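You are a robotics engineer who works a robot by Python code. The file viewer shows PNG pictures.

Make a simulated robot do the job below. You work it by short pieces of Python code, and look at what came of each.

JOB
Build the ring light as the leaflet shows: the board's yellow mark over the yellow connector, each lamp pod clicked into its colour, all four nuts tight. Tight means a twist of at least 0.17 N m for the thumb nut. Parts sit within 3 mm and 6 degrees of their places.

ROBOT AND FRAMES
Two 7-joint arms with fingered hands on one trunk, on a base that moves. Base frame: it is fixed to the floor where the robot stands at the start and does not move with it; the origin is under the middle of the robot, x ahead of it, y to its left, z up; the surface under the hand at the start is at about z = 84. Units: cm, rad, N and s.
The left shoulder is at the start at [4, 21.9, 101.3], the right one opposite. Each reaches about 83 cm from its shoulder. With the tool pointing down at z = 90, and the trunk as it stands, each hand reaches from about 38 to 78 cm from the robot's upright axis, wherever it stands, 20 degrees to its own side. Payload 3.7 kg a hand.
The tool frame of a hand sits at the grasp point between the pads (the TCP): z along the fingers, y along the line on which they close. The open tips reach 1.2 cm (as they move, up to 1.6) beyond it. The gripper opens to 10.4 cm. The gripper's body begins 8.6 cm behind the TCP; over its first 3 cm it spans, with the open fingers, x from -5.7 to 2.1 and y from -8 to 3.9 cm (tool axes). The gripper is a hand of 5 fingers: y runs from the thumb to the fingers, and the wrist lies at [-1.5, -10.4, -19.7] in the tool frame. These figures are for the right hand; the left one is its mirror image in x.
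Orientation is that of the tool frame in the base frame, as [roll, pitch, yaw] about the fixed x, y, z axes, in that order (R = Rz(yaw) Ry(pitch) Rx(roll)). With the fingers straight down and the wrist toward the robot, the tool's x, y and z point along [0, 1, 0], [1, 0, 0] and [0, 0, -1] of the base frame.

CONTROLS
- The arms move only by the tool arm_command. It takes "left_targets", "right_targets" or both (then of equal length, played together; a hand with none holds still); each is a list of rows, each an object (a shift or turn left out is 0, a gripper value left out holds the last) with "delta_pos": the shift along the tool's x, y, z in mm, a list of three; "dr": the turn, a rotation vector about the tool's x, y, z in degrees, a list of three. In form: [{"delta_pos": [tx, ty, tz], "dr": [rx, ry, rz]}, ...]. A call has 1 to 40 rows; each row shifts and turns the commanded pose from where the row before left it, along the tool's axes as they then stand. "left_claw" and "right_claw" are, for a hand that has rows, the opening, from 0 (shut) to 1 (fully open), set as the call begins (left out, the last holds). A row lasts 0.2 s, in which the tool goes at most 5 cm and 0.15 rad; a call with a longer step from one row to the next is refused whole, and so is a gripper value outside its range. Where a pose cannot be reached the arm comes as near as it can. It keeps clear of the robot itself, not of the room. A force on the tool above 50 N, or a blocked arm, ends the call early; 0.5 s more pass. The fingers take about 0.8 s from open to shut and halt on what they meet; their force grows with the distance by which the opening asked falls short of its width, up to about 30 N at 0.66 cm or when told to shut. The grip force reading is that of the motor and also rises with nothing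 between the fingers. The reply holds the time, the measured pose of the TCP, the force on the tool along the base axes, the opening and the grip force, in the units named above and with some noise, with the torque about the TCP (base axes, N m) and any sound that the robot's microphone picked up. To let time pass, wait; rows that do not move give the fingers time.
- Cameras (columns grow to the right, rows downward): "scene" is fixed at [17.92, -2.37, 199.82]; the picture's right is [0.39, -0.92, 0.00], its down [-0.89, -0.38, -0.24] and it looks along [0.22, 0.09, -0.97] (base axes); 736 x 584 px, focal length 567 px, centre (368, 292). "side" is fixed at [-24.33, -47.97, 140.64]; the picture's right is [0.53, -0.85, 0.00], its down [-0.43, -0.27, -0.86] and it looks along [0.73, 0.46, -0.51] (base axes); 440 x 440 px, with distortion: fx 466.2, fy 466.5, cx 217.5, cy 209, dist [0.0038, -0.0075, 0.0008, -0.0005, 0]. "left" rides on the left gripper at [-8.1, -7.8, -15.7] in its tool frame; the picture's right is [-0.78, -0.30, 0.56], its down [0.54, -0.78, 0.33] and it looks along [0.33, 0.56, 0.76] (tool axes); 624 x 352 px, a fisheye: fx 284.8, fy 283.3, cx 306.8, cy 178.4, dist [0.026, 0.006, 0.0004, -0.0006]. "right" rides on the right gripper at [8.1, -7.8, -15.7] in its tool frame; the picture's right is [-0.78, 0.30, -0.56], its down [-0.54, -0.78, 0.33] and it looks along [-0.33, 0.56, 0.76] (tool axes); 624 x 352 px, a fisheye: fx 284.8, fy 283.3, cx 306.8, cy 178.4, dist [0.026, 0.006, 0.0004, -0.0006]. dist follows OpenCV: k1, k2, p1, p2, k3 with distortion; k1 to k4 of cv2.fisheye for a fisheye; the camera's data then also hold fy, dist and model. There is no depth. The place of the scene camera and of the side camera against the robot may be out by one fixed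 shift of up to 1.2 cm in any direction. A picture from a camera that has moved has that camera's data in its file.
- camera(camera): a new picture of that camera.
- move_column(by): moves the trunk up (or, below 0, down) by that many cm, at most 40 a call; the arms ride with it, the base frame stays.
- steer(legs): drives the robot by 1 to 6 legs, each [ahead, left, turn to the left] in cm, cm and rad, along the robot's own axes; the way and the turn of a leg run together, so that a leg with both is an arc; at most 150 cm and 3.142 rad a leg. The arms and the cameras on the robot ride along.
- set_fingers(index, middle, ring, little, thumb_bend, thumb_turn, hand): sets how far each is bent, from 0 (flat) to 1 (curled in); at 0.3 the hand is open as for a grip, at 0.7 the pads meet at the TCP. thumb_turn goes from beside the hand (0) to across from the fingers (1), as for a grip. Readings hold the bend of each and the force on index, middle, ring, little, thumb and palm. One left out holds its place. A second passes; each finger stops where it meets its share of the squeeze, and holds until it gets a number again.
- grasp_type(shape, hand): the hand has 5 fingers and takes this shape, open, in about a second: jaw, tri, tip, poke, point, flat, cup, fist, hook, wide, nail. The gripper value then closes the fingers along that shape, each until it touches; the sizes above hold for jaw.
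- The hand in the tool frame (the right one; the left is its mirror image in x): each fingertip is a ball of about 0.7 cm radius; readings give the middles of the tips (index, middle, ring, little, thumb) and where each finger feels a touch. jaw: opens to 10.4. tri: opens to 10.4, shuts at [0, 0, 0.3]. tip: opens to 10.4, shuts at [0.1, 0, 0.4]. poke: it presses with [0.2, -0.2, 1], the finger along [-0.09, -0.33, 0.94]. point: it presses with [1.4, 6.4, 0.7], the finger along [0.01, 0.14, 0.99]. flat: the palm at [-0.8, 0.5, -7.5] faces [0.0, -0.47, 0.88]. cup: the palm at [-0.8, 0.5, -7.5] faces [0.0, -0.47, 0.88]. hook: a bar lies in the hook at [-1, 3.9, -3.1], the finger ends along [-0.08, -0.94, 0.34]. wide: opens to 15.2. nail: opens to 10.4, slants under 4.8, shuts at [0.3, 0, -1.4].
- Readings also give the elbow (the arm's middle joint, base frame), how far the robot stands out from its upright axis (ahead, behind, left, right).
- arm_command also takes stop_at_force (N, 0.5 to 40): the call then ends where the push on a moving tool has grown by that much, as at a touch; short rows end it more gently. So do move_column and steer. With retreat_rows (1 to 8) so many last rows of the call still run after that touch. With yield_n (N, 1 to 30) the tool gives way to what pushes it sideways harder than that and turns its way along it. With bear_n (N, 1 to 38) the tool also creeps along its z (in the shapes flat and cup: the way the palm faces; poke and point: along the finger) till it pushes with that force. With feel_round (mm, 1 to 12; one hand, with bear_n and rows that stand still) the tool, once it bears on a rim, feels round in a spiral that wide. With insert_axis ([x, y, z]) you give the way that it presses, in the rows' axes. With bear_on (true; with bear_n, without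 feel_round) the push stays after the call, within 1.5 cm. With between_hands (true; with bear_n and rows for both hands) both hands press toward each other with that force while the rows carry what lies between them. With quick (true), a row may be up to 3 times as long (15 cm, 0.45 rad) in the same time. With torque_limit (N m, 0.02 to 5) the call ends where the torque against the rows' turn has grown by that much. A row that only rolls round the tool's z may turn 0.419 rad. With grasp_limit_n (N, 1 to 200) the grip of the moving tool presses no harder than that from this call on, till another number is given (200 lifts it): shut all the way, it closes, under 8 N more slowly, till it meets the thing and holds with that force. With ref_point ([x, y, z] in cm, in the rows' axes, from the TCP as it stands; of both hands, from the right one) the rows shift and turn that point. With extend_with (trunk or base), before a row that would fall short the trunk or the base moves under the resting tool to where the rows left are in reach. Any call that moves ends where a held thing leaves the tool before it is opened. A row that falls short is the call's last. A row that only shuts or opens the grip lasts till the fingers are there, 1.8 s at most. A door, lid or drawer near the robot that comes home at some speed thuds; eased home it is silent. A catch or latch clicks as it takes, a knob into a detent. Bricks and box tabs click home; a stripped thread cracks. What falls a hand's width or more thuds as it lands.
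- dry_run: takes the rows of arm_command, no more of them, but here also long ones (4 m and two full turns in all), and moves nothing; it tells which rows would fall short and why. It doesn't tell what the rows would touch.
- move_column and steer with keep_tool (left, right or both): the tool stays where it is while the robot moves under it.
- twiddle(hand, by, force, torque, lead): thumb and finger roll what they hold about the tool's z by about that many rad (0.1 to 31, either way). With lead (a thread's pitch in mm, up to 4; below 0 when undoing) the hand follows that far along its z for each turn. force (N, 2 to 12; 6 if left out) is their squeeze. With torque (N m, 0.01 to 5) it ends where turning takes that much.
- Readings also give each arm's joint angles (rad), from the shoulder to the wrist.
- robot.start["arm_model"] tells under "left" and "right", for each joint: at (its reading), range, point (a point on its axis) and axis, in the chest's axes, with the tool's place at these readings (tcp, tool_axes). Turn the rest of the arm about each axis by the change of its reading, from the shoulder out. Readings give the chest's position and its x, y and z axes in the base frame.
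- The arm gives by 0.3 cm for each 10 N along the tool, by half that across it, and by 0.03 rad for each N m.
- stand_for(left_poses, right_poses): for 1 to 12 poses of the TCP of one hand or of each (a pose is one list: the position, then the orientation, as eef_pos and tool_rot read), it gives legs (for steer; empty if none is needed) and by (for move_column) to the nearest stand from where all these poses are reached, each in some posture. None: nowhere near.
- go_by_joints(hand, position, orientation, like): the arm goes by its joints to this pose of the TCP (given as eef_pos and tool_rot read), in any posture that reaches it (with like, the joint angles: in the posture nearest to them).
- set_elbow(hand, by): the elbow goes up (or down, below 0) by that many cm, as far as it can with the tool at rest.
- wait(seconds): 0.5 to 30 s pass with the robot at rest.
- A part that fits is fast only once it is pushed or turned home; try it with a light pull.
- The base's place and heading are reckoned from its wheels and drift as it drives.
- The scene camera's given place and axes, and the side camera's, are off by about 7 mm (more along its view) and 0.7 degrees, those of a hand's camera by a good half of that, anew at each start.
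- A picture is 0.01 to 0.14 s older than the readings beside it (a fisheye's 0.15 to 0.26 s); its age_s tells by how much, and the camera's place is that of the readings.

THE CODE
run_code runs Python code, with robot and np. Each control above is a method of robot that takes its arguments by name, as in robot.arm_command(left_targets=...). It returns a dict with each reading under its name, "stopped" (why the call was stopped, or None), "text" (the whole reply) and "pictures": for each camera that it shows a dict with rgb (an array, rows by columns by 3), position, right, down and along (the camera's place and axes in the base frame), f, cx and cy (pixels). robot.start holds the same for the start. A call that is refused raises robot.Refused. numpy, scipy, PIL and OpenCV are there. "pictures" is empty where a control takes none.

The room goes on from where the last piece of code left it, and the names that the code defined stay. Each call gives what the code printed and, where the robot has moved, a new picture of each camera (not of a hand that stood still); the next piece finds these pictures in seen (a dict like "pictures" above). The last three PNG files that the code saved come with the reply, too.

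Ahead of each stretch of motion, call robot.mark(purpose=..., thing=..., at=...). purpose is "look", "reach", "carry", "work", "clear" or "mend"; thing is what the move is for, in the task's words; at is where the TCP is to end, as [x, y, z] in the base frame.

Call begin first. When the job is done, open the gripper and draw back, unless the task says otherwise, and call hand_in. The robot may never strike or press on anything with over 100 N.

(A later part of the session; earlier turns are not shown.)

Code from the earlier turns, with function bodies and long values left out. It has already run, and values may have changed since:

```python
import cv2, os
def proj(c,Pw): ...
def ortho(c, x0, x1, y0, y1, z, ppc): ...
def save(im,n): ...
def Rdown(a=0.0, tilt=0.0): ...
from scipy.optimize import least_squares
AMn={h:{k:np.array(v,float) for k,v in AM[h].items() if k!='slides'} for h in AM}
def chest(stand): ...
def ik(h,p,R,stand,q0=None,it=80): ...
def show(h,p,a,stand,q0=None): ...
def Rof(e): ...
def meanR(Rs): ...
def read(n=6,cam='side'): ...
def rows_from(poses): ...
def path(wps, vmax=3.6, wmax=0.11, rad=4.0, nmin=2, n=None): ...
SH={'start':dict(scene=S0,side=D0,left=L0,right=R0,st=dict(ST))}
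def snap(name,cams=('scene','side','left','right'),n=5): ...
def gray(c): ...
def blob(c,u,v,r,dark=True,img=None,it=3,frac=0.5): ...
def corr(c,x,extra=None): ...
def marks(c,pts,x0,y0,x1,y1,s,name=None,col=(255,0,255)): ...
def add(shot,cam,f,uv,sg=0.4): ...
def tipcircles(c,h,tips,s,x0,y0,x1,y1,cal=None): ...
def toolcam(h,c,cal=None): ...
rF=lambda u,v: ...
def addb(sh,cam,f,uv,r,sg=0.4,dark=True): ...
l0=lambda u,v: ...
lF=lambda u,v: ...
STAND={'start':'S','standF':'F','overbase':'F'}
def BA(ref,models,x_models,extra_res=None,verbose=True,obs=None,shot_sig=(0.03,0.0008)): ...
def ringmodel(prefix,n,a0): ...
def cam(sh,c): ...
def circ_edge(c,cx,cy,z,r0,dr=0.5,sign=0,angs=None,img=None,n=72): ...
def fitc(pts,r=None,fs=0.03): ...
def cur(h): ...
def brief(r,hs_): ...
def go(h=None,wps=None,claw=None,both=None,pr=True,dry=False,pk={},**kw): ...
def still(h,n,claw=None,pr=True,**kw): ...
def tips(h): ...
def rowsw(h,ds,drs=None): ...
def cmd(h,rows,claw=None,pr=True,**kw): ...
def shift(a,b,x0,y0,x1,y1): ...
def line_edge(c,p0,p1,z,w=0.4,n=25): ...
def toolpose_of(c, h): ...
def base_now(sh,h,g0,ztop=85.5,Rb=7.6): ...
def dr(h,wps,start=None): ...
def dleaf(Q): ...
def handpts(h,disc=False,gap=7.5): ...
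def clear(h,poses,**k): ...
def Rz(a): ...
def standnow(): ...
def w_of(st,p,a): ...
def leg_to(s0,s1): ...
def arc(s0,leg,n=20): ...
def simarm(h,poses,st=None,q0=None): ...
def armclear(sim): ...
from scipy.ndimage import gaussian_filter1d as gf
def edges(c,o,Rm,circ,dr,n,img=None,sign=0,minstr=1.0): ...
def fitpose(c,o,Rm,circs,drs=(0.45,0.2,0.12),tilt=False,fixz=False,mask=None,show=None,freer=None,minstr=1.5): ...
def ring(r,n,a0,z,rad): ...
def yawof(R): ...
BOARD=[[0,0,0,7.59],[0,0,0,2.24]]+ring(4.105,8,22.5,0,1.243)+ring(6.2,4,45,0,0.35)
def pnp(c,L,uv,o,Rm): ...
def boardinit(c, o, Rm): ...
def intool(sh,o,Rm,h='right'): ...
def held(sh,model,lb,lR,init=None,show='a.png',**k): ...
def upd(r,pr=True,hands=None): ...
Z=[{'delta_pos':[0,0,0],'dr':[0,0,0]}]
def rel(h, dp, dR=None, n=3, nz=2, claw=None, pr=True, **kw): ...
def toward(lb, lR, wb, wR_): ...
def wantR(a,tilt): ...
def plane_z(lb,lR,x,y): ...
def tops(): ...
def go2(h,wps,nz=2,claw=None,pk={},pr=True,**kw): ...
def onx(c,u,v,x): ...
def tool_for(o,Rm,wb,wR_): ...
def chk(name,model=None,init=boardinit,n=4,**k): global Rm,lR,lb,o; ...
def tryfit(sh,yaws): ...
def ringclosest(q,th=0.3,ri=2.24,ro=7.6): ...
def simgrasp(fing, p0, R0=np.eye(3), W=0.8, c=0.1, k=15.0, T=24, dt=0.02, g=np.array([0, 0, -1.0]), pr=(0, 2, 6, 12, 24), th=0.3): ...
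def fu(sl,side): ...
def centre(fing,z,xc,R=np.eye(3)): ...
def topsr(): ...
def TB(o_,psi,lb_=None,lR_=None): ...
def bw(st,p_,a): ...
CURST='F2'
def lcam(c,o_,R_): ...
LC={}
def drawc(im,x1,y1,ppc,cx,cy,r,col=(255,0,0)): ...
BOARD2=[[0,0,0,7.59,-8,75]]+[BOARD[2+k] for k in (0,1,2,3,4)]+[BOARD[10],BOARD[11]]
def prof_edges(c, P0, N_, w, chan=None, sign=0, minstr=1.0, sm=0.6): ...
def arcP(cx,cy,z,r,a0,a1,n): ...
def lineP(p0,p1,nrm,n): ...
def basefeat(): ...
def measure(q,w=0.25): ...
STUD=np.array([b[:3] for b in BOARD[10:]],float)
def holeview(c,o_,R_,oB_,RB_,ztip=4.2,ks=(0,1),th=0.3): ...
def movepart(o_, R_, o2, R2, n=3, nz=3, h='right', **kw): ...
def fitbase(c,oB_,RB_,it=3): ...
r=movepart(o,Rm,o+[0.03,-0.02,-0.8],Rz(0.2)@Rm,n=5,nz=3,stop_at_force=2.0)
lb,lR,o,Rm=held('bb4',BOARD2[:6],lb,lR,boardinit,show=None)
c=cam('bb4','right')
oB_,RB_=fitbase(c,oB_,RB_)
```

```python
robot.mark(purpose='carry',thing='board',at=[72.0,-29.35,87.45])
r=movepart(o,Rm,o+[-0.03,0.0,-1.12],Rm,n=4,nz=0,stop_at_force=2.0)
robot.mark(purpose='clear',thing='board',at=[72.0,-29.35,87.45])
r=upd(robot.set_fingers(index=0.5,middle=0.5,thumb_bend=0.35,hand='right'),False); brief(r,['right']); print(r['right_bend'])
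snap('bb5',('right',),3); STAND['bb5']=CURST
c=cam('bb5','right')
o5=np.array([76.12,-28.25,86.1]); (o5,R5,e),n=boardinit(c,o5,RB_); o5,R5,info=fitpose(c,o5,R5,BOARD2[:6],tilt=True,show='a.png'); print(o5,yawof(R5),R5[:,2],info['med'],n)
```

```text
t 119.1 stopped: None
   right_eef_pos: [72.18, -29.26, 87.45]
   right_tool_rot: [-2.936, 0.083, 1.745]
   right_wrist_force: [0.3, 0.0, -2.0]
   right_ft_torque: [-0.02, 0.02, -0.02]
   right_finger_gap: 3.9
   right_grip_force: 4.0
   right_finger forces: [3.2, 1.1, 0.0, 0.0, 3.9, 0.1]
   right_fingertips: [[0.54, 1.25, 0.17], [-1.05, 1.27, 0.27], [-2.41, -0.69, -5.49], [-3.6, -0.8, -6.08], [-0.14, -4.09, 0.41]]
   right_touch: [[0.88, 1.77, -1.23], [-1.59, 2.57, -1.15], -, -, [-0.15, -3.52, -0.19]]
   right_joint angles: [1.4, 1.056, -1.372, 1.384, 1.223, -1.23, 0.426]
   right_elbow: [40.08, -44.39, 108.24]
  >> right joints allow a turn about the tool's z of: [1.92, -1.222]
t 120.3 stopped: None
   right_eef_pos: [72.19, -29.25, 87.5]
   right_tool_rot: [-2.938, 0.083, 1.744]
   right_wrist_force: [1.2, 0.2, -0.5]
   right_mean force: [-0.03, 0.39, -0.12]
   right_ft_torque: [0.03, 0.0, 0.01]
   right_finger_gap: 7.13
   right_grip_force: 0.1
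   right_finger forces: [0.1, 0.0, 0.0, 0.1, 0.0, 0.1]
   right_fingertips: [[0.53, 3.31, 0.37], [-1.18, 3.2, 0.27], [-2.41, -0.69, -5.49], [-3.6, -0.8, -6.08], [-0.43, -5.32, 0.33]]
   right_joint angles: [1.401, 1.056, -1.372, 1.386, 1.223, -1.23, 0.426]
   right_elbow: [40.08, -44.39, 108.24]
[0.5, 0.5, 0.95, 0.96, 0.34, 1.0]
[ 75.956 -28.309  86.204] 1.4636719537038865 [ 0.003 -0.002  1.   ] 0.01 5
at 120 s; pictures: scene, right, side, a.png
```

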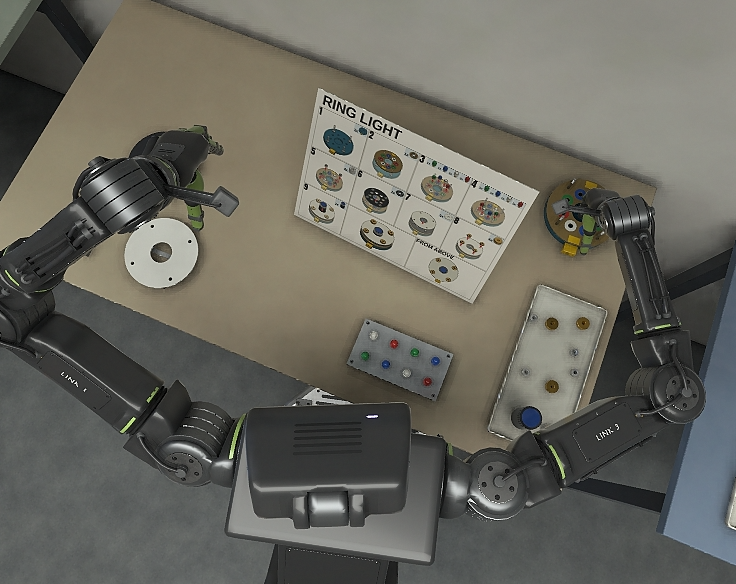

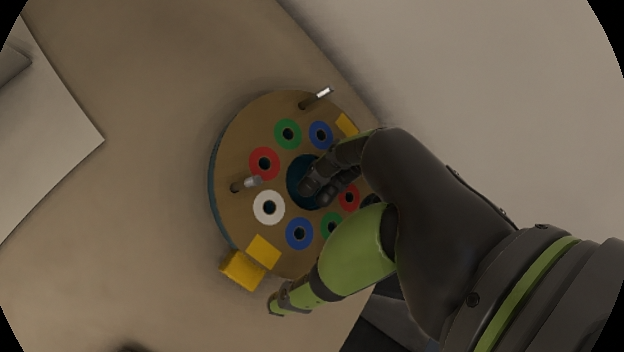

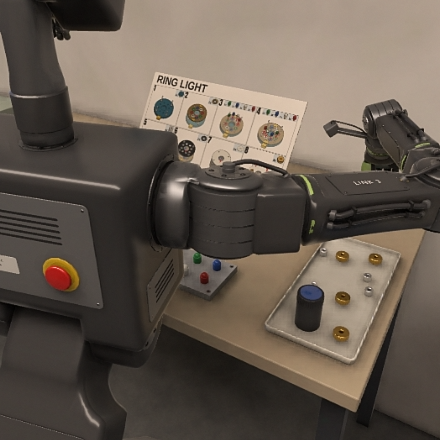

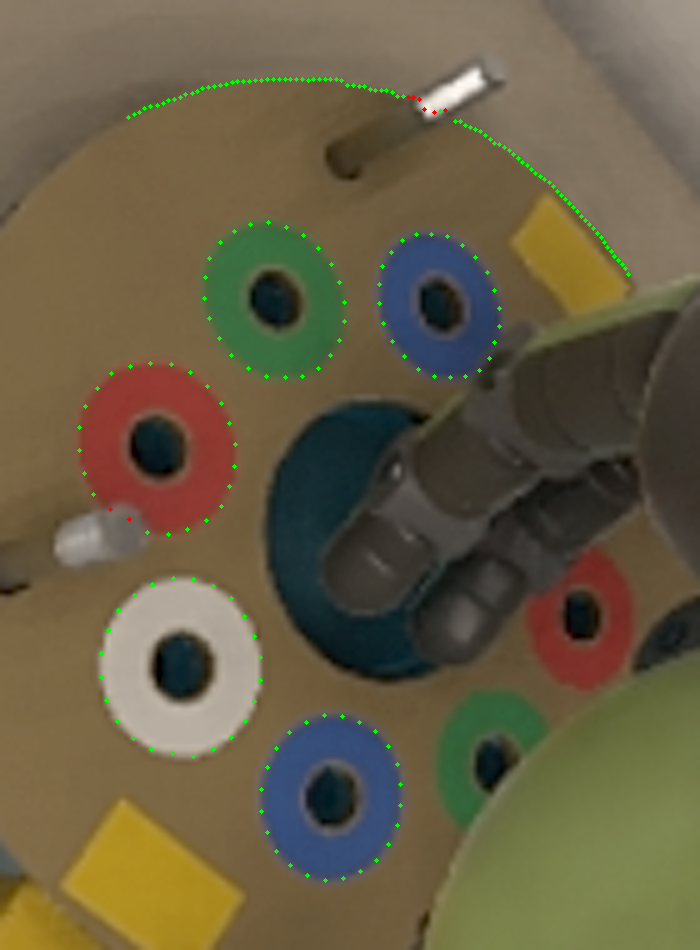

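```python
BC=np.array([76.1,-28.26,86.12]); BYAW=1.5
def F2(p_): p_=np.array(p_,float); q=Rz(-0.45)@(p_-[76.76,-27.2,0])+[BC[0],BC[1],0]; return q
PODS={n:F2([x,y,87.3]) for x,row in((35.4,['w1','r1','g1','b1']),(30.9,['g2','b2','w2','r2'])) for n,y in zip(row,(3.3,-1.2,-5.7,-10.2))}
print(PODS)
p,R=cur('right')
w=[(p+[0,0,5],R),(np.array([61,-30,95.]),Rdown(45)),(np.array([44,-20,95.]),Rdown(100)),(np.r_[PODS['g1'][:2],90.5],Rdown(130))]
print(dr('right',w)); ps=path([(p,R)]+w,wmax=0.135); sim=simarm('right',ps); print(len(ps),'arm',armclear(sim),'hand',clear('right',ps),'err',max(s[1] for s in sim),'mg',min(s[2] for s in sim))
for s,q in list(zip(sim,ps))[::2]: print(np.round(q[0],1),np.round(s[0],2),np.round(s[3][3]))
print(AMn['right']['range'].T)
for n,q in PODS.items():
    print(n,[ (a,dr('right',w[:-1]+[(np.r_[q[:2],91],Rdown(a)),(np.r_[q[:2],86.5],Rdown(a))])[:22]) for a in (90,110,135)])
```

```text
{'w1': array([34.981,  2.564, 87.3  ]), 'r1': array([34.945, -1.936, 87.3  ]), 'g1': array([34.91 , -6.436, 87.3  ]), 'b1': array([ 34.875, -10.936,  87.3  ]), 'g2': array([30.481,  2.599, 87.3  ]), 'b2': array([30.446, -1.901, 87.3  ]), 'w2': array([30.41, -6.4 , 87.3 ]), 'r2': array([ 30.375, -10.9  ,  87.3  ])}
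every row is in reach
22 arm (9.6, 1, array([ 40., -44., 109.])) hand (4.0, 3, 10) err 3.802488430779774e-14 mg 0.17336255965439884
[ 72.2 -29.2  87.5] [ 1.4   1.05 -1.37  1.38  1.23 -1.22  0.42] [ 40. -44. 108.]
[ 72.2 -29.3  90.6] [ 1.45  1.05 -1.35  1.38  1.25 -1.29  0.4 ] [ 40. -44. 109.]
[ 69.  -29.5  93.2] [ 1.46  1.19 -1.31  1.55  1.36 -1.26  0.26] [ 37. -47. 110.]
[ 64.6 -29.8  94.2] [ 1.41  1.37 -1.27  1.71  1.54 -1.15  0.01] [ 33. -50. 110.]
[ 60.1 -29.3  94.9] [ 1.38  1.5  -1.25  1.83  1.76 -1.08 -0.28] [ 29. -52. 111.]
[ 55.5 -26.8  95. ] [ 1.37  1.54 -1.24  1.93  1.91 -1.11 -0.49] [ 28. -53. 111.]
[ 50.9 -24.1  95. ] [ 1.37  1.55 -1.24  2.04  2.01 -1.16 -0.66] [ 27. -53. 111.]
[ 46.3 -21.4  95. ] [ 1.38  1.53 -1.24  2.14  2.09 -1.22 -0.8 ] [ 28. -53. 111.]
[ 42.2 -17.2  94.1] [ 1.37  1.43 -1.24  2.25  2.1  -1.23 -0.83] [ 31. -51. 110.]
[ 38.4 -11.7  92.2] [ 1.35  1.23 -1.28  2.32  2.02 -1.2  -0.78] [ 36. -48. 109.]
[35.2 -6.9 90.7] [ 1.34  1.01 -1.33  2.34  1.93 -1.19 -0.74] [ 41. -43. 107.]
[[-1.152 -0.401 -2.566  0.035 -2.862 -2.007 -3.002]
 [ 2.967  2.566  2.566  2.513  2.862  2.007  3.002]]
w1 [(90, 'every row is in reach'), (110, 'every row is in reach'), (135, 'every row is in reach')]
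r1 [(90, 'right hand would fall '), (110, 'every row is in reach'), (135, 'every row is in reach')]
g1 [(90, 'right hand would fall '), (110, 'every row is in reach'), (135, 'every row is in reach')]
b1 [(90, 'right hand would fall '), (110, 'every row is in reach'), (135, 'every row is in reach')]
g2 [(90, 'right hand would fall '), (110, 'every row is in reach'), (135, 'every row is in reach')]
b2 [(90, 'right hand would fall '), (110, 'right hand would fall '), (135, 'every row is in reach')]
w2 [(90, 'right hand would fall '), (110, 'right hand would fall '), (135, 'every row is in reach')]
r2 [(90, 'right hand would fall '), (110, 'right hand would fall '), (135, 'every row is in reach')]
at 120 s; pictures: scene, side
```

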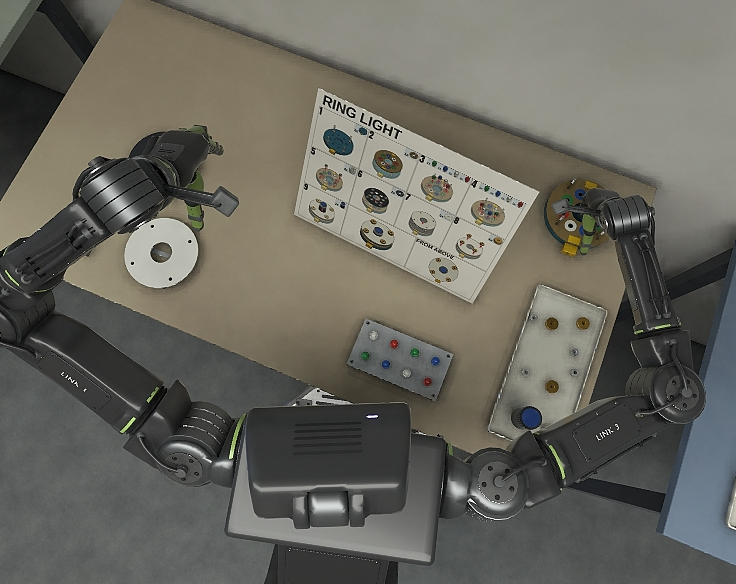

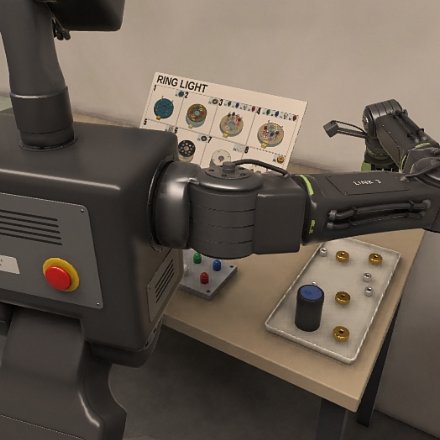

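```python
robot.mark(purpose='reach',thing='green lamp pod',at=[float(v) for v in w[-1][0]])
r=go2('right',w,nz=2,claw=0.33,pk=dict(wmax=0.135)); print(r['right_shape'])
snap('rack1',('right','scene','side'),5); STAND['rack1']=CURST
im=SH['rack1']['right']['rgb']; save(cv2.resize(im[60:352,100:500],None,fx=3.5,fy=3.5,interpolation=cv2.INTER_CUBIC),'a.png')
```

```text
t 125.7 stopped: None
   right_eef_pos: [34.59, -6.62, 90.4]
   right_tool_rot: [3.138, -0.004, -2.439]
   right_wrist_force: [-0.1, -1.0, -0.4]
   right_mean force: [-0.13, -0.12, -0.01]
   right_ft_torque: [-0.04, -0.03, 0.0]
   right_finger_gap: 3.51
   right_grip_force: 0.0
   right_finger forces: [0.0, 0.1, 0.1, 0.1, 0.0, 0.0]
   right_fingertips: [[0.93, 2.44, 0.43], [-0.93, 2.34, 0.37], [-2.52, -0.61, -5.51], [-3.65, -0.81, -6.25], [0.01, -2.47, 0.35]]
   right_joint angles: [1.372, 0.986, -1.36, 2.342, 1.943, -1.178, -0.731]
   right_elbow: [41.19, -43.13, 107.37]
  >> right joints allow a turn about the tool's z of: [0.349, -3.142]
tri
at 126 s; pictures: scene, right, side, a.png
```

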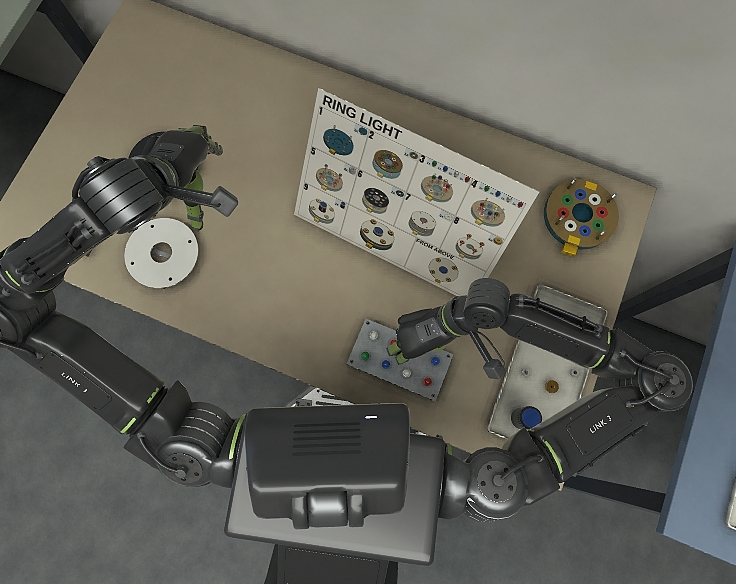

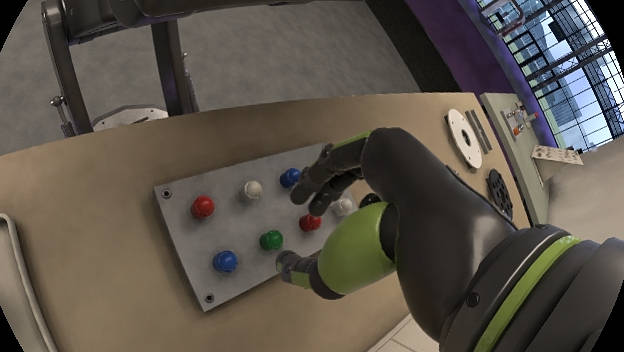

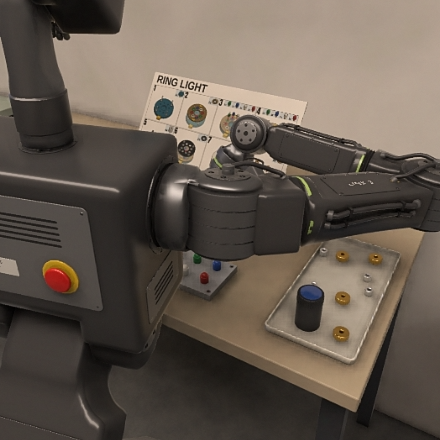

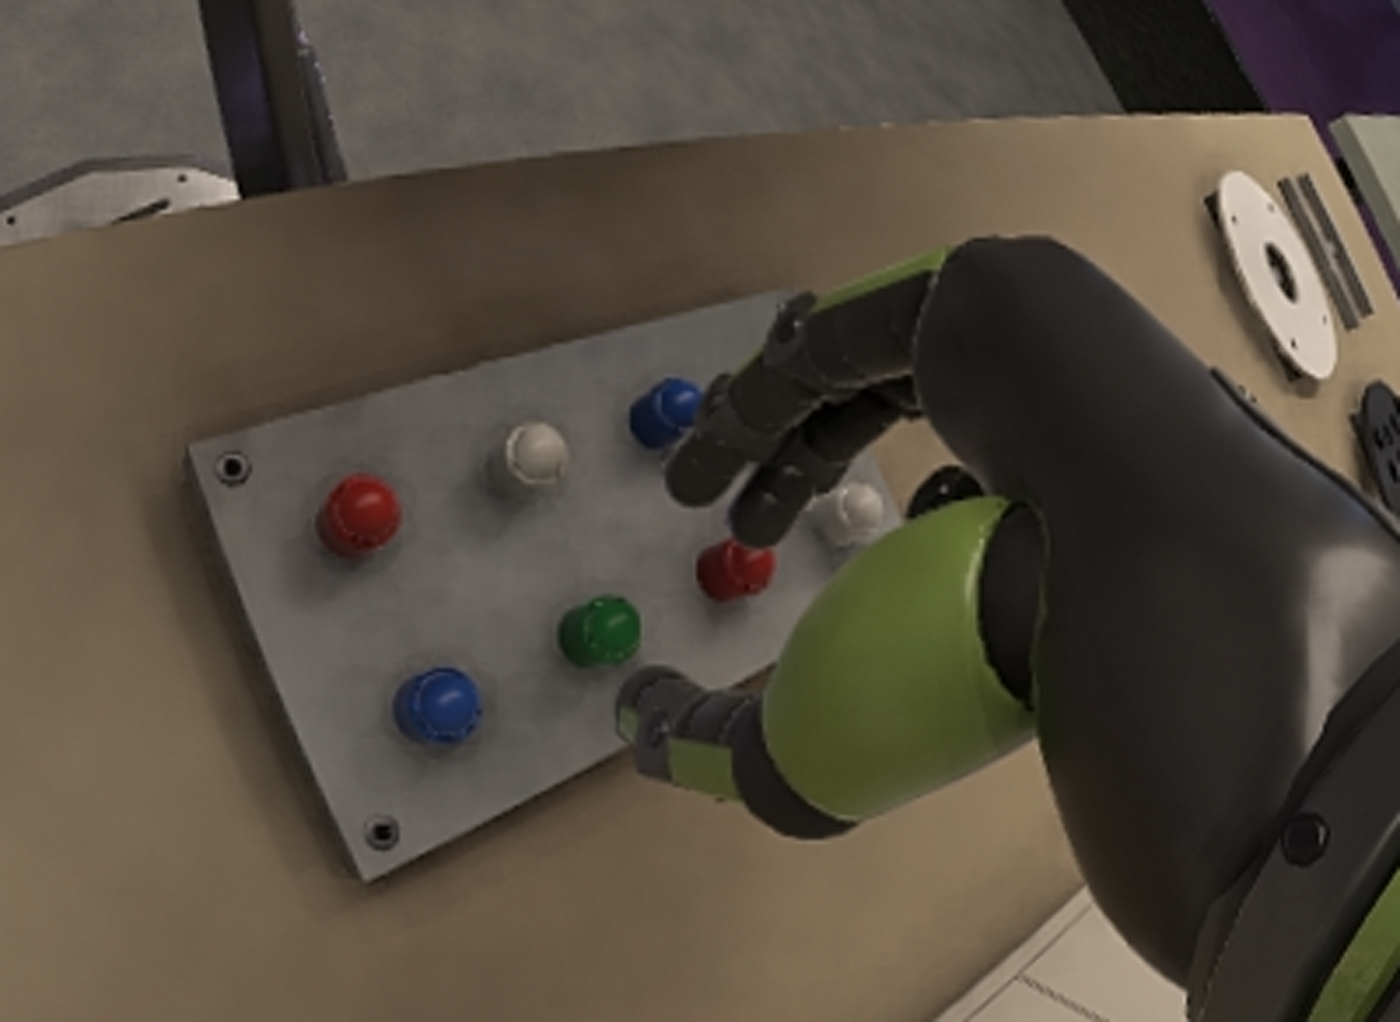

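```python
def vview(c,P_,half=1.6,n=440,gam=0.6):
    d=np.array(P_,float)-c['position']; D=np.linalg.norm(d); d/=D; rt=np.cross(d,[0,0,1.]); rt/=np.linalg.norm(rt); up=np.cross(rt,d)
    s=(np.arange(n)+0.5)/n*2*half-half; Q=np.array(P_)+s[None,:,None]*rt-s[:,None,None]*up
    uv=proj(c,Q).astype(np.float32); im=cv2.remap(c.get('f32',c['rgb'].astype(np.float32)),uv[...,0],uv[...,1],cv2.INTER_CUBIC)
    im=np.ascontiguousarray(np.clip(255*(np.clip(im,0,255)/255.)**gam,0,255).astype(np.uint8))
    def to(X):
        v=np.atleast_2d(X)-c['position']; v=v*(D/(v@d))[:,None]; return np.c_[(v@rt+half)/(2*half)*n-0.5,(half-v@up)/(2*half)*n-0.5]
    return im,to,np.degrees(np.arccos(-d[2]))
c=cam('rack1','right'); ims=[]
for n in ['r1','b2','g1','r2']:
    im,to,a=vview(c,np.r_[PODS[n][:2],86.4],n=360); ims.append(im); print(n,a)
c2=cam('start','side'); ims2=[]
for xy in [(35.4,-1.2),(30.9,-1.2),(35.4,-10.2),(30.9,-10.2)]:
    im,to,a=vview(c2,np.r_[xy,86.4],n=360); ims2.append(im); print(a)
save(np.vstack([np.hstack(ims),np.hstack(ims2)]),'a.png')
```

```text
r1 37.948509207965245
b2 38.44633379267057
g1 29.25104309024819
r2 20.428381546491295
54.64540498821447
53.35089970186185
52.73167601173368
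51.20079832485781
at 126 s; pictures: a.png
```

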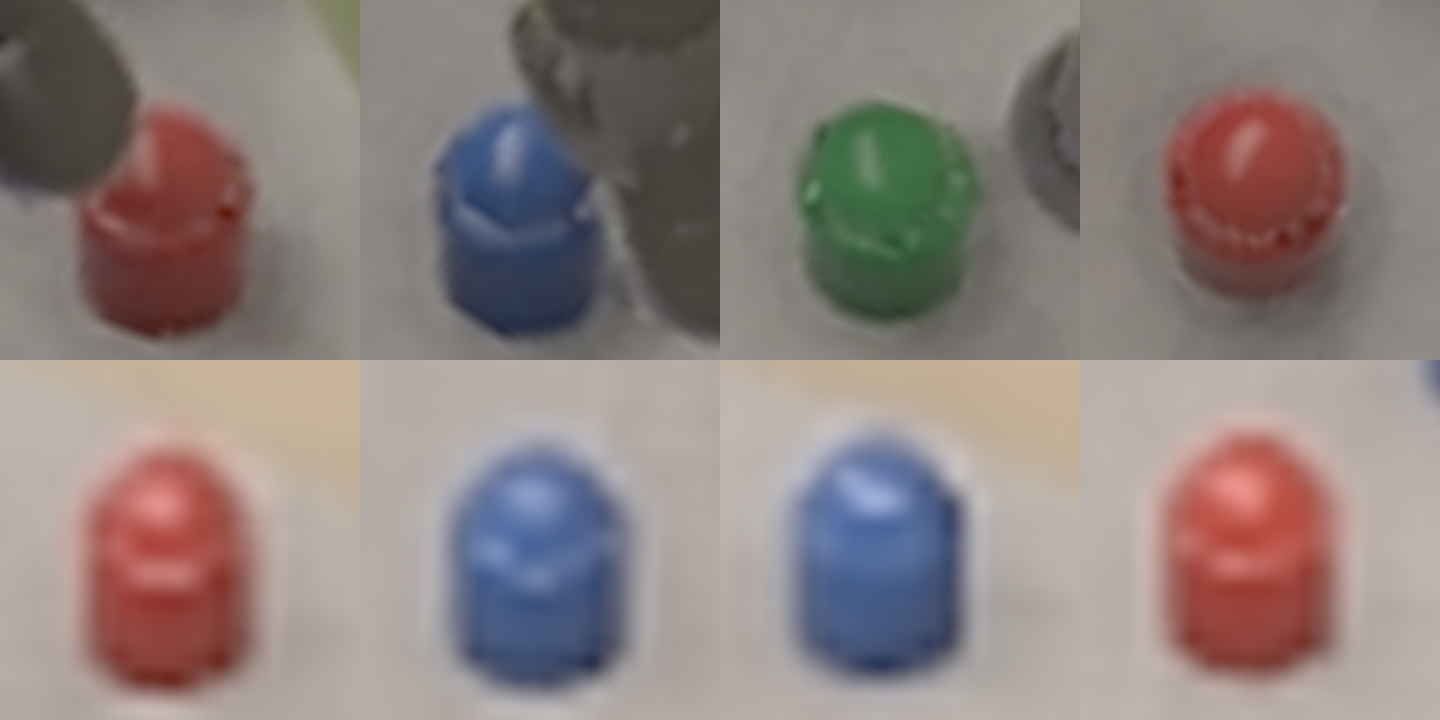

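```python
_a=np.linspace(0,2*np.pi,72,endpoint=False); _C=np.c_[np.cos(_a),np.sin(_a),0*_a]
_S=np.array([[np.cos(e)*np.cos(a),np.cos(e)*np.sin(a),np.sin(e)] for e in np.linspace(0,np.pi/2,13) for a in _a[::2]])
def podpts(sh): r1,h1,r2,h2=sh; return np.vstack([_C*r1,_C*r1+[0,0,h1],_S*r2+[0,0,h2]])
PSH=[0.75,1.25,0.58,1.3]
CH={'r':[1,-.5,-.5],'g':[-.5,1,-.5],'b':[-.6,-.4,1],'w':[.33,.33,.33]}
def sil(c,P_,n=48):
    uv=proj(c,P_); a=np.linspace(0,2*np.pi,n,endpoint=False); D=np.c_[np.cos(a),np.sin(a)]; j=(uv@D.T).argmax(0); return uv[j],D
def siledge(c,U,D,chan,w=3.0,minstr=1.5,sign=-1):
    g=(c.get('f32',c['rgb'].astype(np.float32))@np.array(chan,np.float32)).astype(np.float32); ss=np.linspace(-w,w,31)
    Q=(U[:,None]+ss[None,:,None]*D[:,None]).astype(np.float32); pr=cv2.remap(g,Q[...,0],Q[...,1],cv2.INTER_CUBIC)
    d=gf(pr,0.5*15/w,axis=1,order=1,mode='nearest')*15/w; d=np.abs(d) if sign==0 else sign*d; out=np.full(len(U),np.nan)
    for i in range(len(U)):
        k=d[i].argmax()
        if 1<k<29 and d[i,k]>minstr: out[i]=np.interp(k+0.5*(d[i,k-1]-d[i,k+1])/(d[i,k-1]-2*d[i,k]+d[i,k+1]),np.arange(31),ss)
    return out
def silfit(c,model,x0,chan,free,ws=(5,3,2),prior=None,mask=None,sign=-1,n=48):
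    # model(x)->3D points
    x=np.array(x0,float); free=list(free)
    for w in ws:
        U,D=sil(c,model(x),n); e=siledge(c,U,D,chan,w,sign=sign); ok=np.isfinite(e); E=U+D*np.nan_to_num(e)[:,None]
        if mask is not None: ok&=~mask[np.clip(np.round(E[:,1]).astype(int),0,351),np.clip(np.round(E[:,0]).astype(int),0,623)]
        hm=(E*D).sum(1)
        def res(v):
            y=x.copy(); y[free]=v; r_=((proj(c,model(y))@D.T).max(0)-hm)[ok]
            return r_ if prior is None else np.r_[r_,(v-np.array(x0)[free])*np.array(prior)]
        s_=least_squares(res,x[free],loss='cauchy',f_scale=0.35,x_scale=0.1); x[free]=s_.x
    r_=s_.fun[:ok.sum()]; return x,dict(med=round(float(np.median(np.abs(r_))),2),n=int(ok.sum()),inl=int((np.abs(r_)<0.5).sum()),E=E[ok],r=r_)
c=cam('rack1','right'); ims=[]
for n in ['g1','b1','r2','r1','b2']:
    x,inf=silfit(c,lambda x:podpts(x[3:])+x[:3],np.r_[PODS[n][:2],85.47,PSH],CH[n[0]],[0,1,3,5,6],prior=[0,0,1,5,5]); print(n,x,inf['med'],inf['inl'],inf['n'])
    x,inf=silfit(c,lambda x:podpts(x[3:])+x[:3],np.r_[PODS[n][:2],85.47,PSH],CH[n[0]],[0,1]); print('   ',x[:3],inf['med'],inf['inl'],inf['n'])
    im,to,a=vview(c,x[:3]+[0,0,0.9],n=280); U,_=sil(c,podpts(PSH)+x[:3])
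    for q in to(podpts(PSH)[:144:3]+x[:3]): cv2.circle(im,(int(q[0]),int(q[1])),1,(255,255,0),-1)
    ims.append(im)
save(np.hstack(ims),'a.png')
for nm,xy in [('s1',(37.26,-12.16)),('s4',(28.87,-12.27))]:
    q=F2([*xy,85.47]); o_,R_,inf=fitpose(c,q,np.eye(3),[[0,0,0,0.45]],drs=(0.35,0.2,0.12),fixz=True,freer=[0]); print(nm,q,o_,inf['circs'][0][3],inf['med'])
```

```text
g1 [34.773 -6.316 85.47   0.524  1.25   0.434  1.281] 0.42 27 48
    [34.779 -6.61  85.47 ] 0.27 39 48
b1 [ 34.765 -10.983  85.47    0.783   1.25    0.58    1.3  ] 0.2 41 48
    [ 34.734 -10.965  85.47 ] 0.36 28 48
r2 [ 30.27  -10.843  85.47    0.653   1.25    0.58    1.3  ] 0.55 21 48
    [ 30.381 -10.937  85.47 ] 0.39 27 48
r1 [34.783 -2.22  85.47   0.746  1.25   0.615  1.329] 0.2 38 48
    [34.778 -2.205 85.47 ] 0.22 34 48
b2 [30.364 -2.239 85.47   0.736  1.25   0.654  1.326] 0.15 37 48
    [30.365 -2.219 85.47 ] 0.26 33 48
s1 [ 36.719 -12.91   85.47 ] [ 36.73 -12.96  85.47] 0.2809831591752114 0.016
s4 [ 28.329 -12.954  85.47 ] [ 28.475 -13.03   85.47 ] 0.29704946053424913 0.026
at 126 s; pictures: a.png
```

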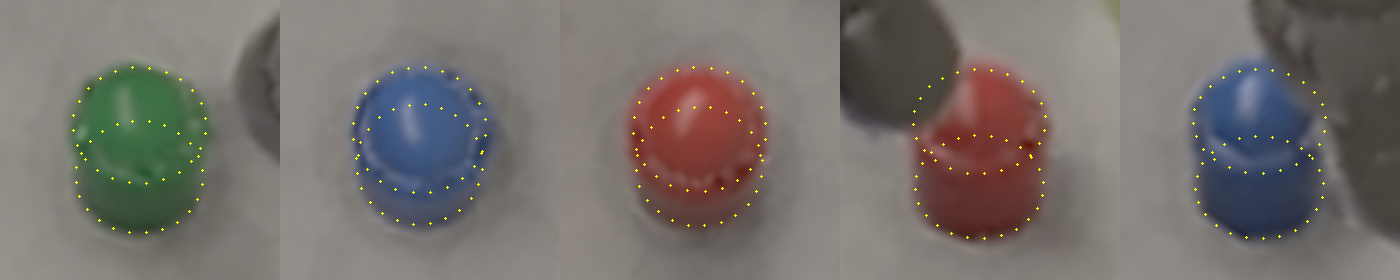

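```python
PSH=[0.77,1.28,0.62,1.32]
PODS={n:np.array([x,y,85.47]) for x,row in((34.77,['w1','r1','g1','b1']),(30.37,['g2','b2','w2','r2'])) for n,y in zip(row,(2.18,-2.21,-6.6,-10.97))}
def hole(th): a=np.radians(th+BYAW); return BC+4.1*np.array([np.cos(a),np.sin(a),0])
def stud(th): a=np.radians(th+BYAW); return BC+6.2*np.array([np.cos(a),np.sin(a),0])
def fingerpts(yf,yt,xs=(0.85,-0.85)):
    P_=[];r_=[]
    sf=np.radians(2+(5.85-yf)*8.5); st_=np.radians((4.1+yt)*12.5)
    for x in xs:
        for s in np.linspace(0,2.2,8): P_.append([x,yf+s*np.sin(sf),0.38-s*np.cos(sf)]); r_.append(0.72 if s<1.5 else 0.9)
        b=np.array(P_[-1])
        for s in np.linspace(0.3,3,8): P_.append(b+[0,s*np.sin(sf*0.7),-s*np.cos(sf*0.7)]); r_.append(0.9)
    for s in np.linspace(0,2.6,9): P_.append([0,yt-s*np.sin(st_),0.3-s*np.cos(st_)]); r_.append(0.8 if s<1.5 else 1.05)
    b=np.array(P_[-1])
    for s in np.linspace(0.3,3,8): P_.append(b+[0,-s*np.sin(st_*0.6),-s*np.cos(st_*0.6)]); r_.append(1.0)
    return np.array(P_),np.array(r_)
def dcyl(Q,c_,r,z0,z1): dr_=np.linalg.norm(Q[:,:2]-c_[:2],axis=1)-r; dz=np.maximum(z0-Q[:,2],Q[:,2]-z1); return np.where((dr_>0)&(dz>0),np.hypot(dr_,dz),np.maximum(dr_,dz))
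def podclear(th,yaw,placed):
    R_=Rdown(yaw); p_=hole(th)-R_@[0,0.14,1.4]; out=9
    for yf,yt in((1.3,-1.3),(1.9,-1.9)):
        P_,r_=fingerpts(yf,yt); Q=P_@R_.T+p_
        for s in(45,135,225,315): out=min(out,(dcyl(Q,stud(s),0.3,86,90)-r_).min())
        for t in placed:
            h_=hole(t); out=min(out,(dcyl(Q,h_,0.77,86,h_[2]+1.28)-r_).min(),(np.linalg.norm(Q-h_-[0,0,1.32],axis=1)-0.62-r_).min())
    return out
yaws=list(range(-30,91,10)); print('        ',' '.join('%5d'%a for a in yaws))
placed=[]
via=[(np.array([44,-20,95.]),Rdown(100)),(np.array([61,-30,95.]),Rdown(50))]
for th in (67.5,22.5,-22.5,-67.5,112.5,157.5,247.5,202.5):
    print('%7.1f '%th,' '.join('%5.1f'%podclear(th,a,placed) for a in yaws)); placed.append(th)
    row=[]
    for a in yaws:
        R_=Rdown(a); p_=hole(th)-R_@[0,0.14,1.4]; ps=path([cur('right')]+via+[(p_+[0,0,5],R_),(p_,R_)],vmax=6,wmax=0.25); sim=simarm('right',ps)
        row.append('%5s'%('x' if max(s[1] for s in sim[-4:])>0.05 else '%.1f/%d'%(min(sim[-1][0][3],9.9),min(9,clear('right',ps[-5:],gap=2)[0]))))
    print('  q4/lf ',' '.join(row))
```

```text
-30   -20   -10     0    10    20    30    40    50    60    70    80    90
   67.5   -0.1  -0.5  -0.9  -1.0  -0.5  -0.7  -1.2  -0.8  -0.3   0.1   0.5   0.8   1.0
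  q4/lf  1.3/0 1.3/0 1.3/1 1.3/2 1.3/2 1.2/3 1.2/4 1.1/6 0.9/8 0.8/9 0.5/9     x     x
   22.5   -0.4  -0.1   0.2   0.6   0.8   0.6   0.2  -0.2  -0.6  -1.1  -0.8  -0.4  -0.9
  q4/lf  1.1/2 1.2/3 1.2/3 1.2/4 1.1/5 1.1/6 1.0/7 0.8/9 0.7/9 0.3/9     x     x     x
  -22.5    0.1   0.5   0.8   1.0   0.9   0.6   0.4   0.1  -0.2  -0.4  -0.5  -0.4  -0.7
  q4/lf  1.1/4 1.2/5 1.2/5 1.1/6 1.1/7 1.0/8 0.9/9 0.8/9 0.5/9     x     x     x     x
  -67.5   -1.1  -0.8  -0.4  -0.9  -1.0  -0.6  -0.5  -0.3  -0.3  -0.5  -0.5  -0.4  -0.1
  q4/lf  1.3/5 1.3/5 1.3/6 1.3/7 1.2/8 1.1/9 1.0/9 0.9/9 0.7/9 0.5/9     x     x     x
  112.5   -0.4  -0.9  -1.3  -0.8  -0.4  -0.5  -0.4  -0.3   0.0   0.3   0.6   0.8   1.0
  q4/lf  1.5/0 1.5/0 1.5/0 1.5/0 1.5/1 1.4/2 1.4/4 1.3/6 1.2/8 1.0/9 0.9/9 0.7/9 0.4/9
  157.5    0.8   0.5   0.3  -0.0  -0.3  -0.5  -0.5  -0.3  -0.3  -0.5  -0.5  -0.9  -1.0
  q4/lf  1.6/0 1.6/0 1.6/0 1.6/1 1.6/3 1.5/4 1.4/6 1.4/8 1.3/9 1.1/9 1.0/9 0.9/9 0.7/9
  247.5   -0.4  -0.5  -0.4  -0.7  -1.2  -1.0  -0.5  -0.3   0.0   0.3   0.6   0.8   1.0
  q4/lf  1.4/4 1.5/5 1.5/6 1.4/7 1.4/8 1.3/9 1.2/9 1.1/9 1.0/9 0.8/9 0.6/9 0.3/9     x
  202.5   -0.5  -0.5  -0.4  -0.1   0.2   0.5   0.4   0.1  -0.2  -0.4  -0.9  -1.3  -0.8
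  q4/lf  1.6/2 1.6/3 1.6/3 1.6/4 1.5/6 1.5/7 1.4/9 1.3/9 1.2/9 1.1/9 0.9/9 0.8/9 0.5/9
at 126 s; pictures: none, as the robot has not moved
```

```python
yaws=list(range(0,91,5)); print('        ',' '.join('%4d'%a for a in yaws))
for order in [(67.5,-67.5,22.5,-22.5,157.5,112.5,202.5,247.5)]:
    placed=[]
    for th in order:
        print('%7.1f '%th,' '.join('%4.1f'%podclear(th,a,placed) for a in yaws)); placed.append(th)
for th,aa in [(67.5,(65,70,75)),(-67.5,(55,60,65)),(112.5,(75,85)),(247.5,(65,75))]:
    for a in aa:
        R_=Rdown(a); p_=hole(th)-R_@[0,0.14,1.4]; print(th,a,dr('right',via+[(p_+[0,0,6],R_),(p_,R_),(p_-[0,0,0.5],R_)])[:230])
```

```text
0    5   10   15   20   25   30   35   40   45   50   55   60   65   70   75   80   85   90
   67.5  -1.0 -0.8 -0.5 -0.4 -0.7 -0.9 -1.2 -1.0 -0.8 -0.5 -0.3 -0.1  0.1  0.3  0.5  0.7  0.8  0.9  1.0
  -67.5  -0.9 -1.1 -1.0 -0.8 -0.6 -0.4 -0.2  0.0  0.2  0.4  0.6  0.7  0.9  1.0  1.1  1.2  1.3  1.5  1.6
   22.5   0.6  0.8  0.8  0.7  0.6  0.4  0.2 -0.0 -0.2 -0.4 -0.6 -0.9 -1.1 -1.1 -0.8 -0.6 -0.4 -0.6 -0.9
  -22.5   0.7  0.5  0.3  0.1 -0.0 -0.2 -0.3 -0.5 -0.6 -0.6 -0.6 -0.5 -0.4 -0.5 -0.5 -0.5 -0.4 -0.4 -0.7
  157.5   1.6  1.5  1.4  1.3  1.2  1.0  0.9  0.8  0.7  0.5  0.3  0.1 -0.1 -0.3 -0.5 -0.7 -0.9 -1.1 -1.0
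  112.5  -0.8 -0.6 -0.4 -0.5 -0.5 -0.5 -0.4 -0.5 -0.6 -0.6 -0.6 -0.5 -0.4 -0.3 -0.1  0.0  0.2  0.4  0.6
  202.5   1.1  1.0  0.9  0.8  0.6  0.5  0.4  0.3  0.1 -0.0 -0.2 -0.3 -0.4 -0.6 -0.9 -1.1 -1.3 -1.1 -0.8
  247.5  -0.7 -0.9 -1.2 -1.3 -1.0 -0.8 -0.5 -0.4 -0.3 -0.1  0.0  0.2  0.3  0.5  0.5  0.4  0.3  0.1 -0.0
67.5 65 every row is in reach
67.5 70 every row is in reach
67.5 75 every row is in reach
-67.5 55 every row is in reach
-67.5 60 every row is in reach
-67.5 65 every row is in reach
112.5 75 every row is in reach
112.5 85 every row is in reach
247.5 65 every row is in reach
247.5 75 every row is in reach
at 126 s; pictures: scene, side
```

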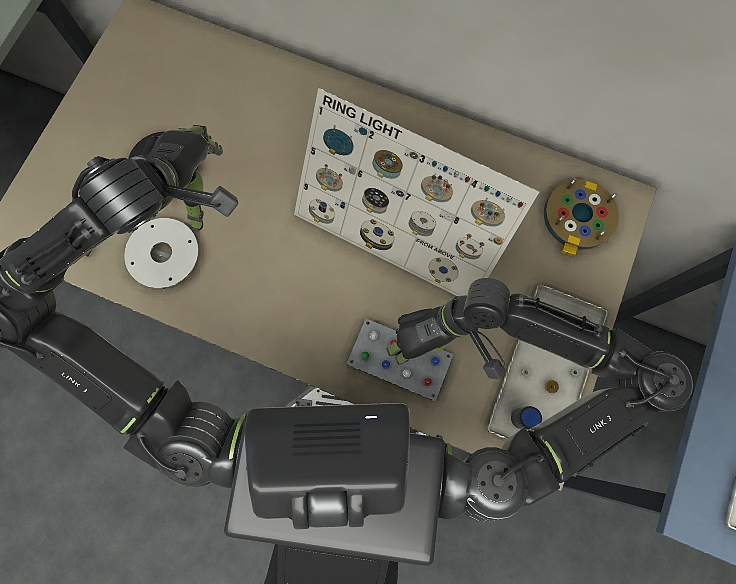

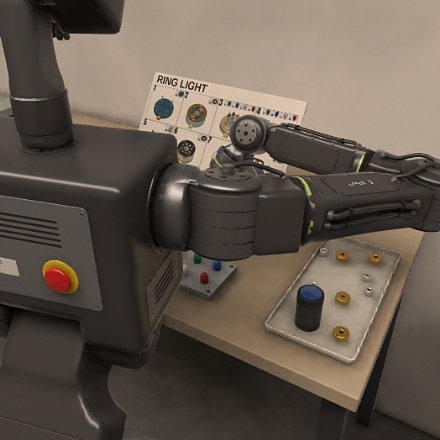

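```python
def lastshot(): return list(SH)[-1]
def reachrel(pt,Rt,via=None,n=None,nz=2,h='right',pk={},**kw):
    # go to a tool pose worked out in the last picture's frame, as a step from that picture's tool pose
    pc,Rc=toolpose_of(SH[lastshot()][h],h)
    W=[(np.zeros(3),np.eye(3))]+[(Rc.T@(np.array(a,float)-pc),Rc.T@b) for a,b in (via or [])+[(pt,Rt)]]
    return cmd(h,rows_from(path(W,n=n,**pk))+Z*nz,**kw)
def shot(name,cams=('right',),n=3): snap(name,cams,n); STAND[name]=CURST; return cam(name,'right')
g=np.array([34.78,-6.60,85.47]); Rt=Rdown(134); pt=g-Rt@[0,0.14,1.42]
robot.mark(purpose='reach',thing='green lamp pod',at=[float(v) for v in pt])
r=reachrel(pt,Rt,via=[(pt+[0,0,1.6],Rt)],n=8,pk=dict(rad=1),claw=0.28,stop_at_force=2.0)
c=shot('pod1a',n=5); pc,Rc=toolpose_of(SH['pod1a']['right'],'right')
x,inf=silfit(c,lambda x:podpts(PSH)+x[:3],g,CH['g'],[0,1]); print(x,inf['med'],inf['inl'],inf['n'],'in tool',Rc.T@(x-pc))
im,to,a=vview(c,g+[0,0,1],half=4,n=900)
for q in to(podpts(PSH)[:144:3]+x[:3]): cv2.circle(im,(int(q[0]),int(q[1])),1,(255,255,0),-1)
save(im,'a.png')
```

```text
t 128.1 stopped: None
   right_eef_pos: [34.82, -6.87, 86.9]
   right_tool_rot: [3.142, 0.003, -2.369]
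   right_wrist_force: [-0.6, 0.6, -0.1]
   right_mean force: [0.08, 0.26, 0.02]
   right_ft_torque: [0.0, 0.01, -0.03]
   right_finger_gap: 2.74
   right_grip_force: 0.0
   right_finger forces: [0.0, 0.1, 0.0, 0.0, 0.0, 0.0]
   right_fingertips: [[0.79, 2.03, 0.46], [-0.94, 2.12, 0.44], [-2.52, -0.61, -5.51], [-3.58, -0.8, -6.18], [-0.02, -2.21, 0.3]]
   right_joint angles: [1.286, 0.981, -1.403, 2.311, 1.876, -1.168, -0.853]
   right_elbow: [41.23, -42.97, 105.54]
  >> right joints allow a turn about the tool's z of: [0.524, -3.142]
[34.714 -6.598 85.47 ] 0.17 40 48 in tool [-0.076  0.413  1.4  ]
at 128 s; pictures: scene, right, side, a.png
```

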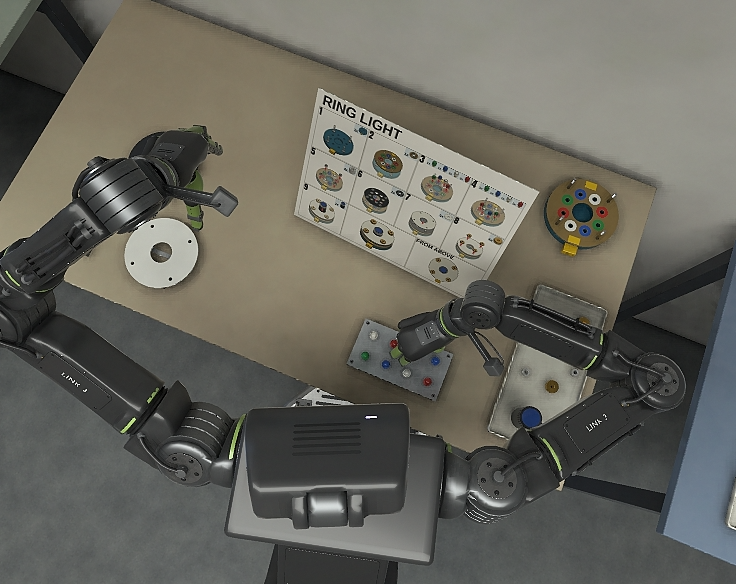

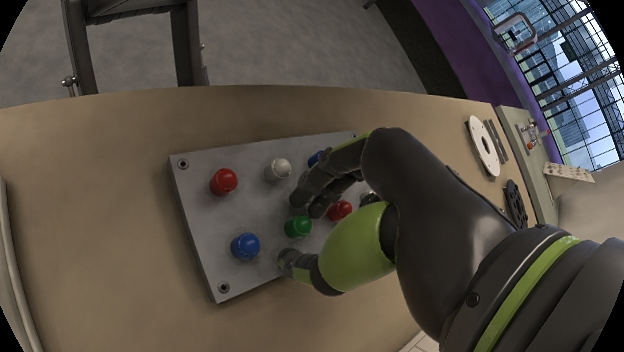

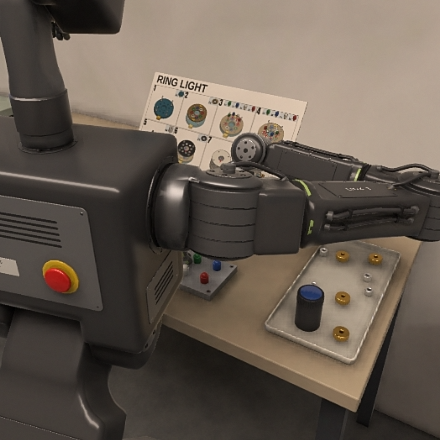

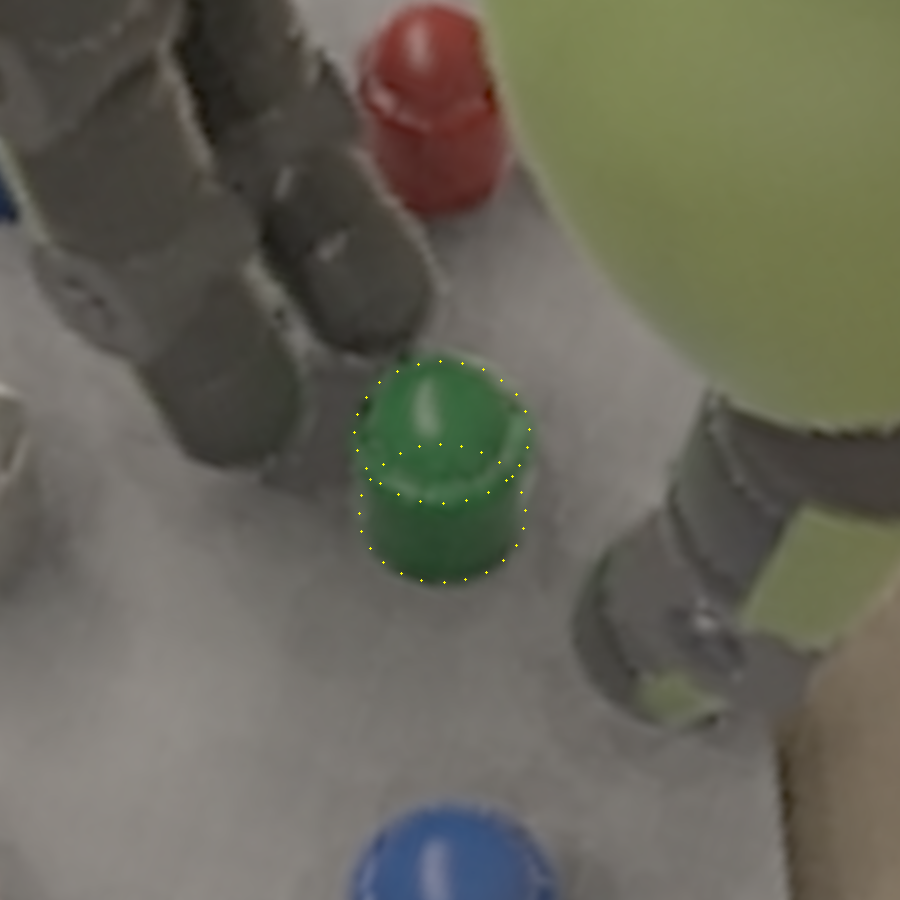

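```python
p,R=cur('right'); robot.mark(purpose='reach',thing='green lamp pod',at=[float(v) for v in p+R@[-0.05,0.24,0.08]])
r=rel('right',[-0.05,0.24,0.08],n=2,nz=3,claw=0.0,grasp_limit_n=5)
c=shot('pod1b',n=3); pc,Rc=toolpose_of(SH['pod1b']['right'],'right')
x,inf=silfit(c,lambda x:podpts(PSH)+x[:3],x,CH['g'],[0,1]); print(x,inf['med'],inf['inl'],inf['n'],'in tool',Rc.T@(x-pc))
im,to,a=vview(c,g+[0,0,1],half=3,n=700)
for q in to(podpts(PSH)[:144:3]+x[:3]): cv2.circle(im,(int(q[0]),int(q[1])),1,(255,255,0),-1)
save(im,'a.png')
```

```text
t 129.5 stopped: None
   right_eef_pos: [34.86, -6.64, 86.92]
   right_tool_rot: [3.142, 0.003, -2.369]
   right_wrist_force: [-0.1, 0.3, 0.5]
   right_mean force: [0.28, 0.42, 0.19]
   right_ft_torque: [0.02, 0.02, 0.0]
   right_finger_gap: 0.58
   right_grip_force: 4.8
   right_finger forces: [3.6, 2.7, 0.0, 0.1, 6.1, 0.0]
   right_fingertips: [[0.93, 0.92, 0.46], [-0.8, 1.09, 0.44], [-2.51, -0.73, -5.88], [-3.59, -0.76, -6.64], [-0.1, -1.31, 0.29]]
   right_touch: [[0.53, 0.57, 0.44], [-0.57, 0.73, 0.45], -, -, [-0.14, -0.7, 0.28]]
   right_joint angles: [1.286, 0.97, -1.407, 2.313, 1.868, -1.164, -0.843]
   right_elbow: [41.33, -42.61, 105.26]
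  >> right joints allow a turn about the tool's z of: [0.524, -3.142]
[34.819 -6.539 85.47 ] 0.22 30 38 in tool [-0.034  0.104  1.344]
at 129 s; pictures: scene, right, side, a.png
```

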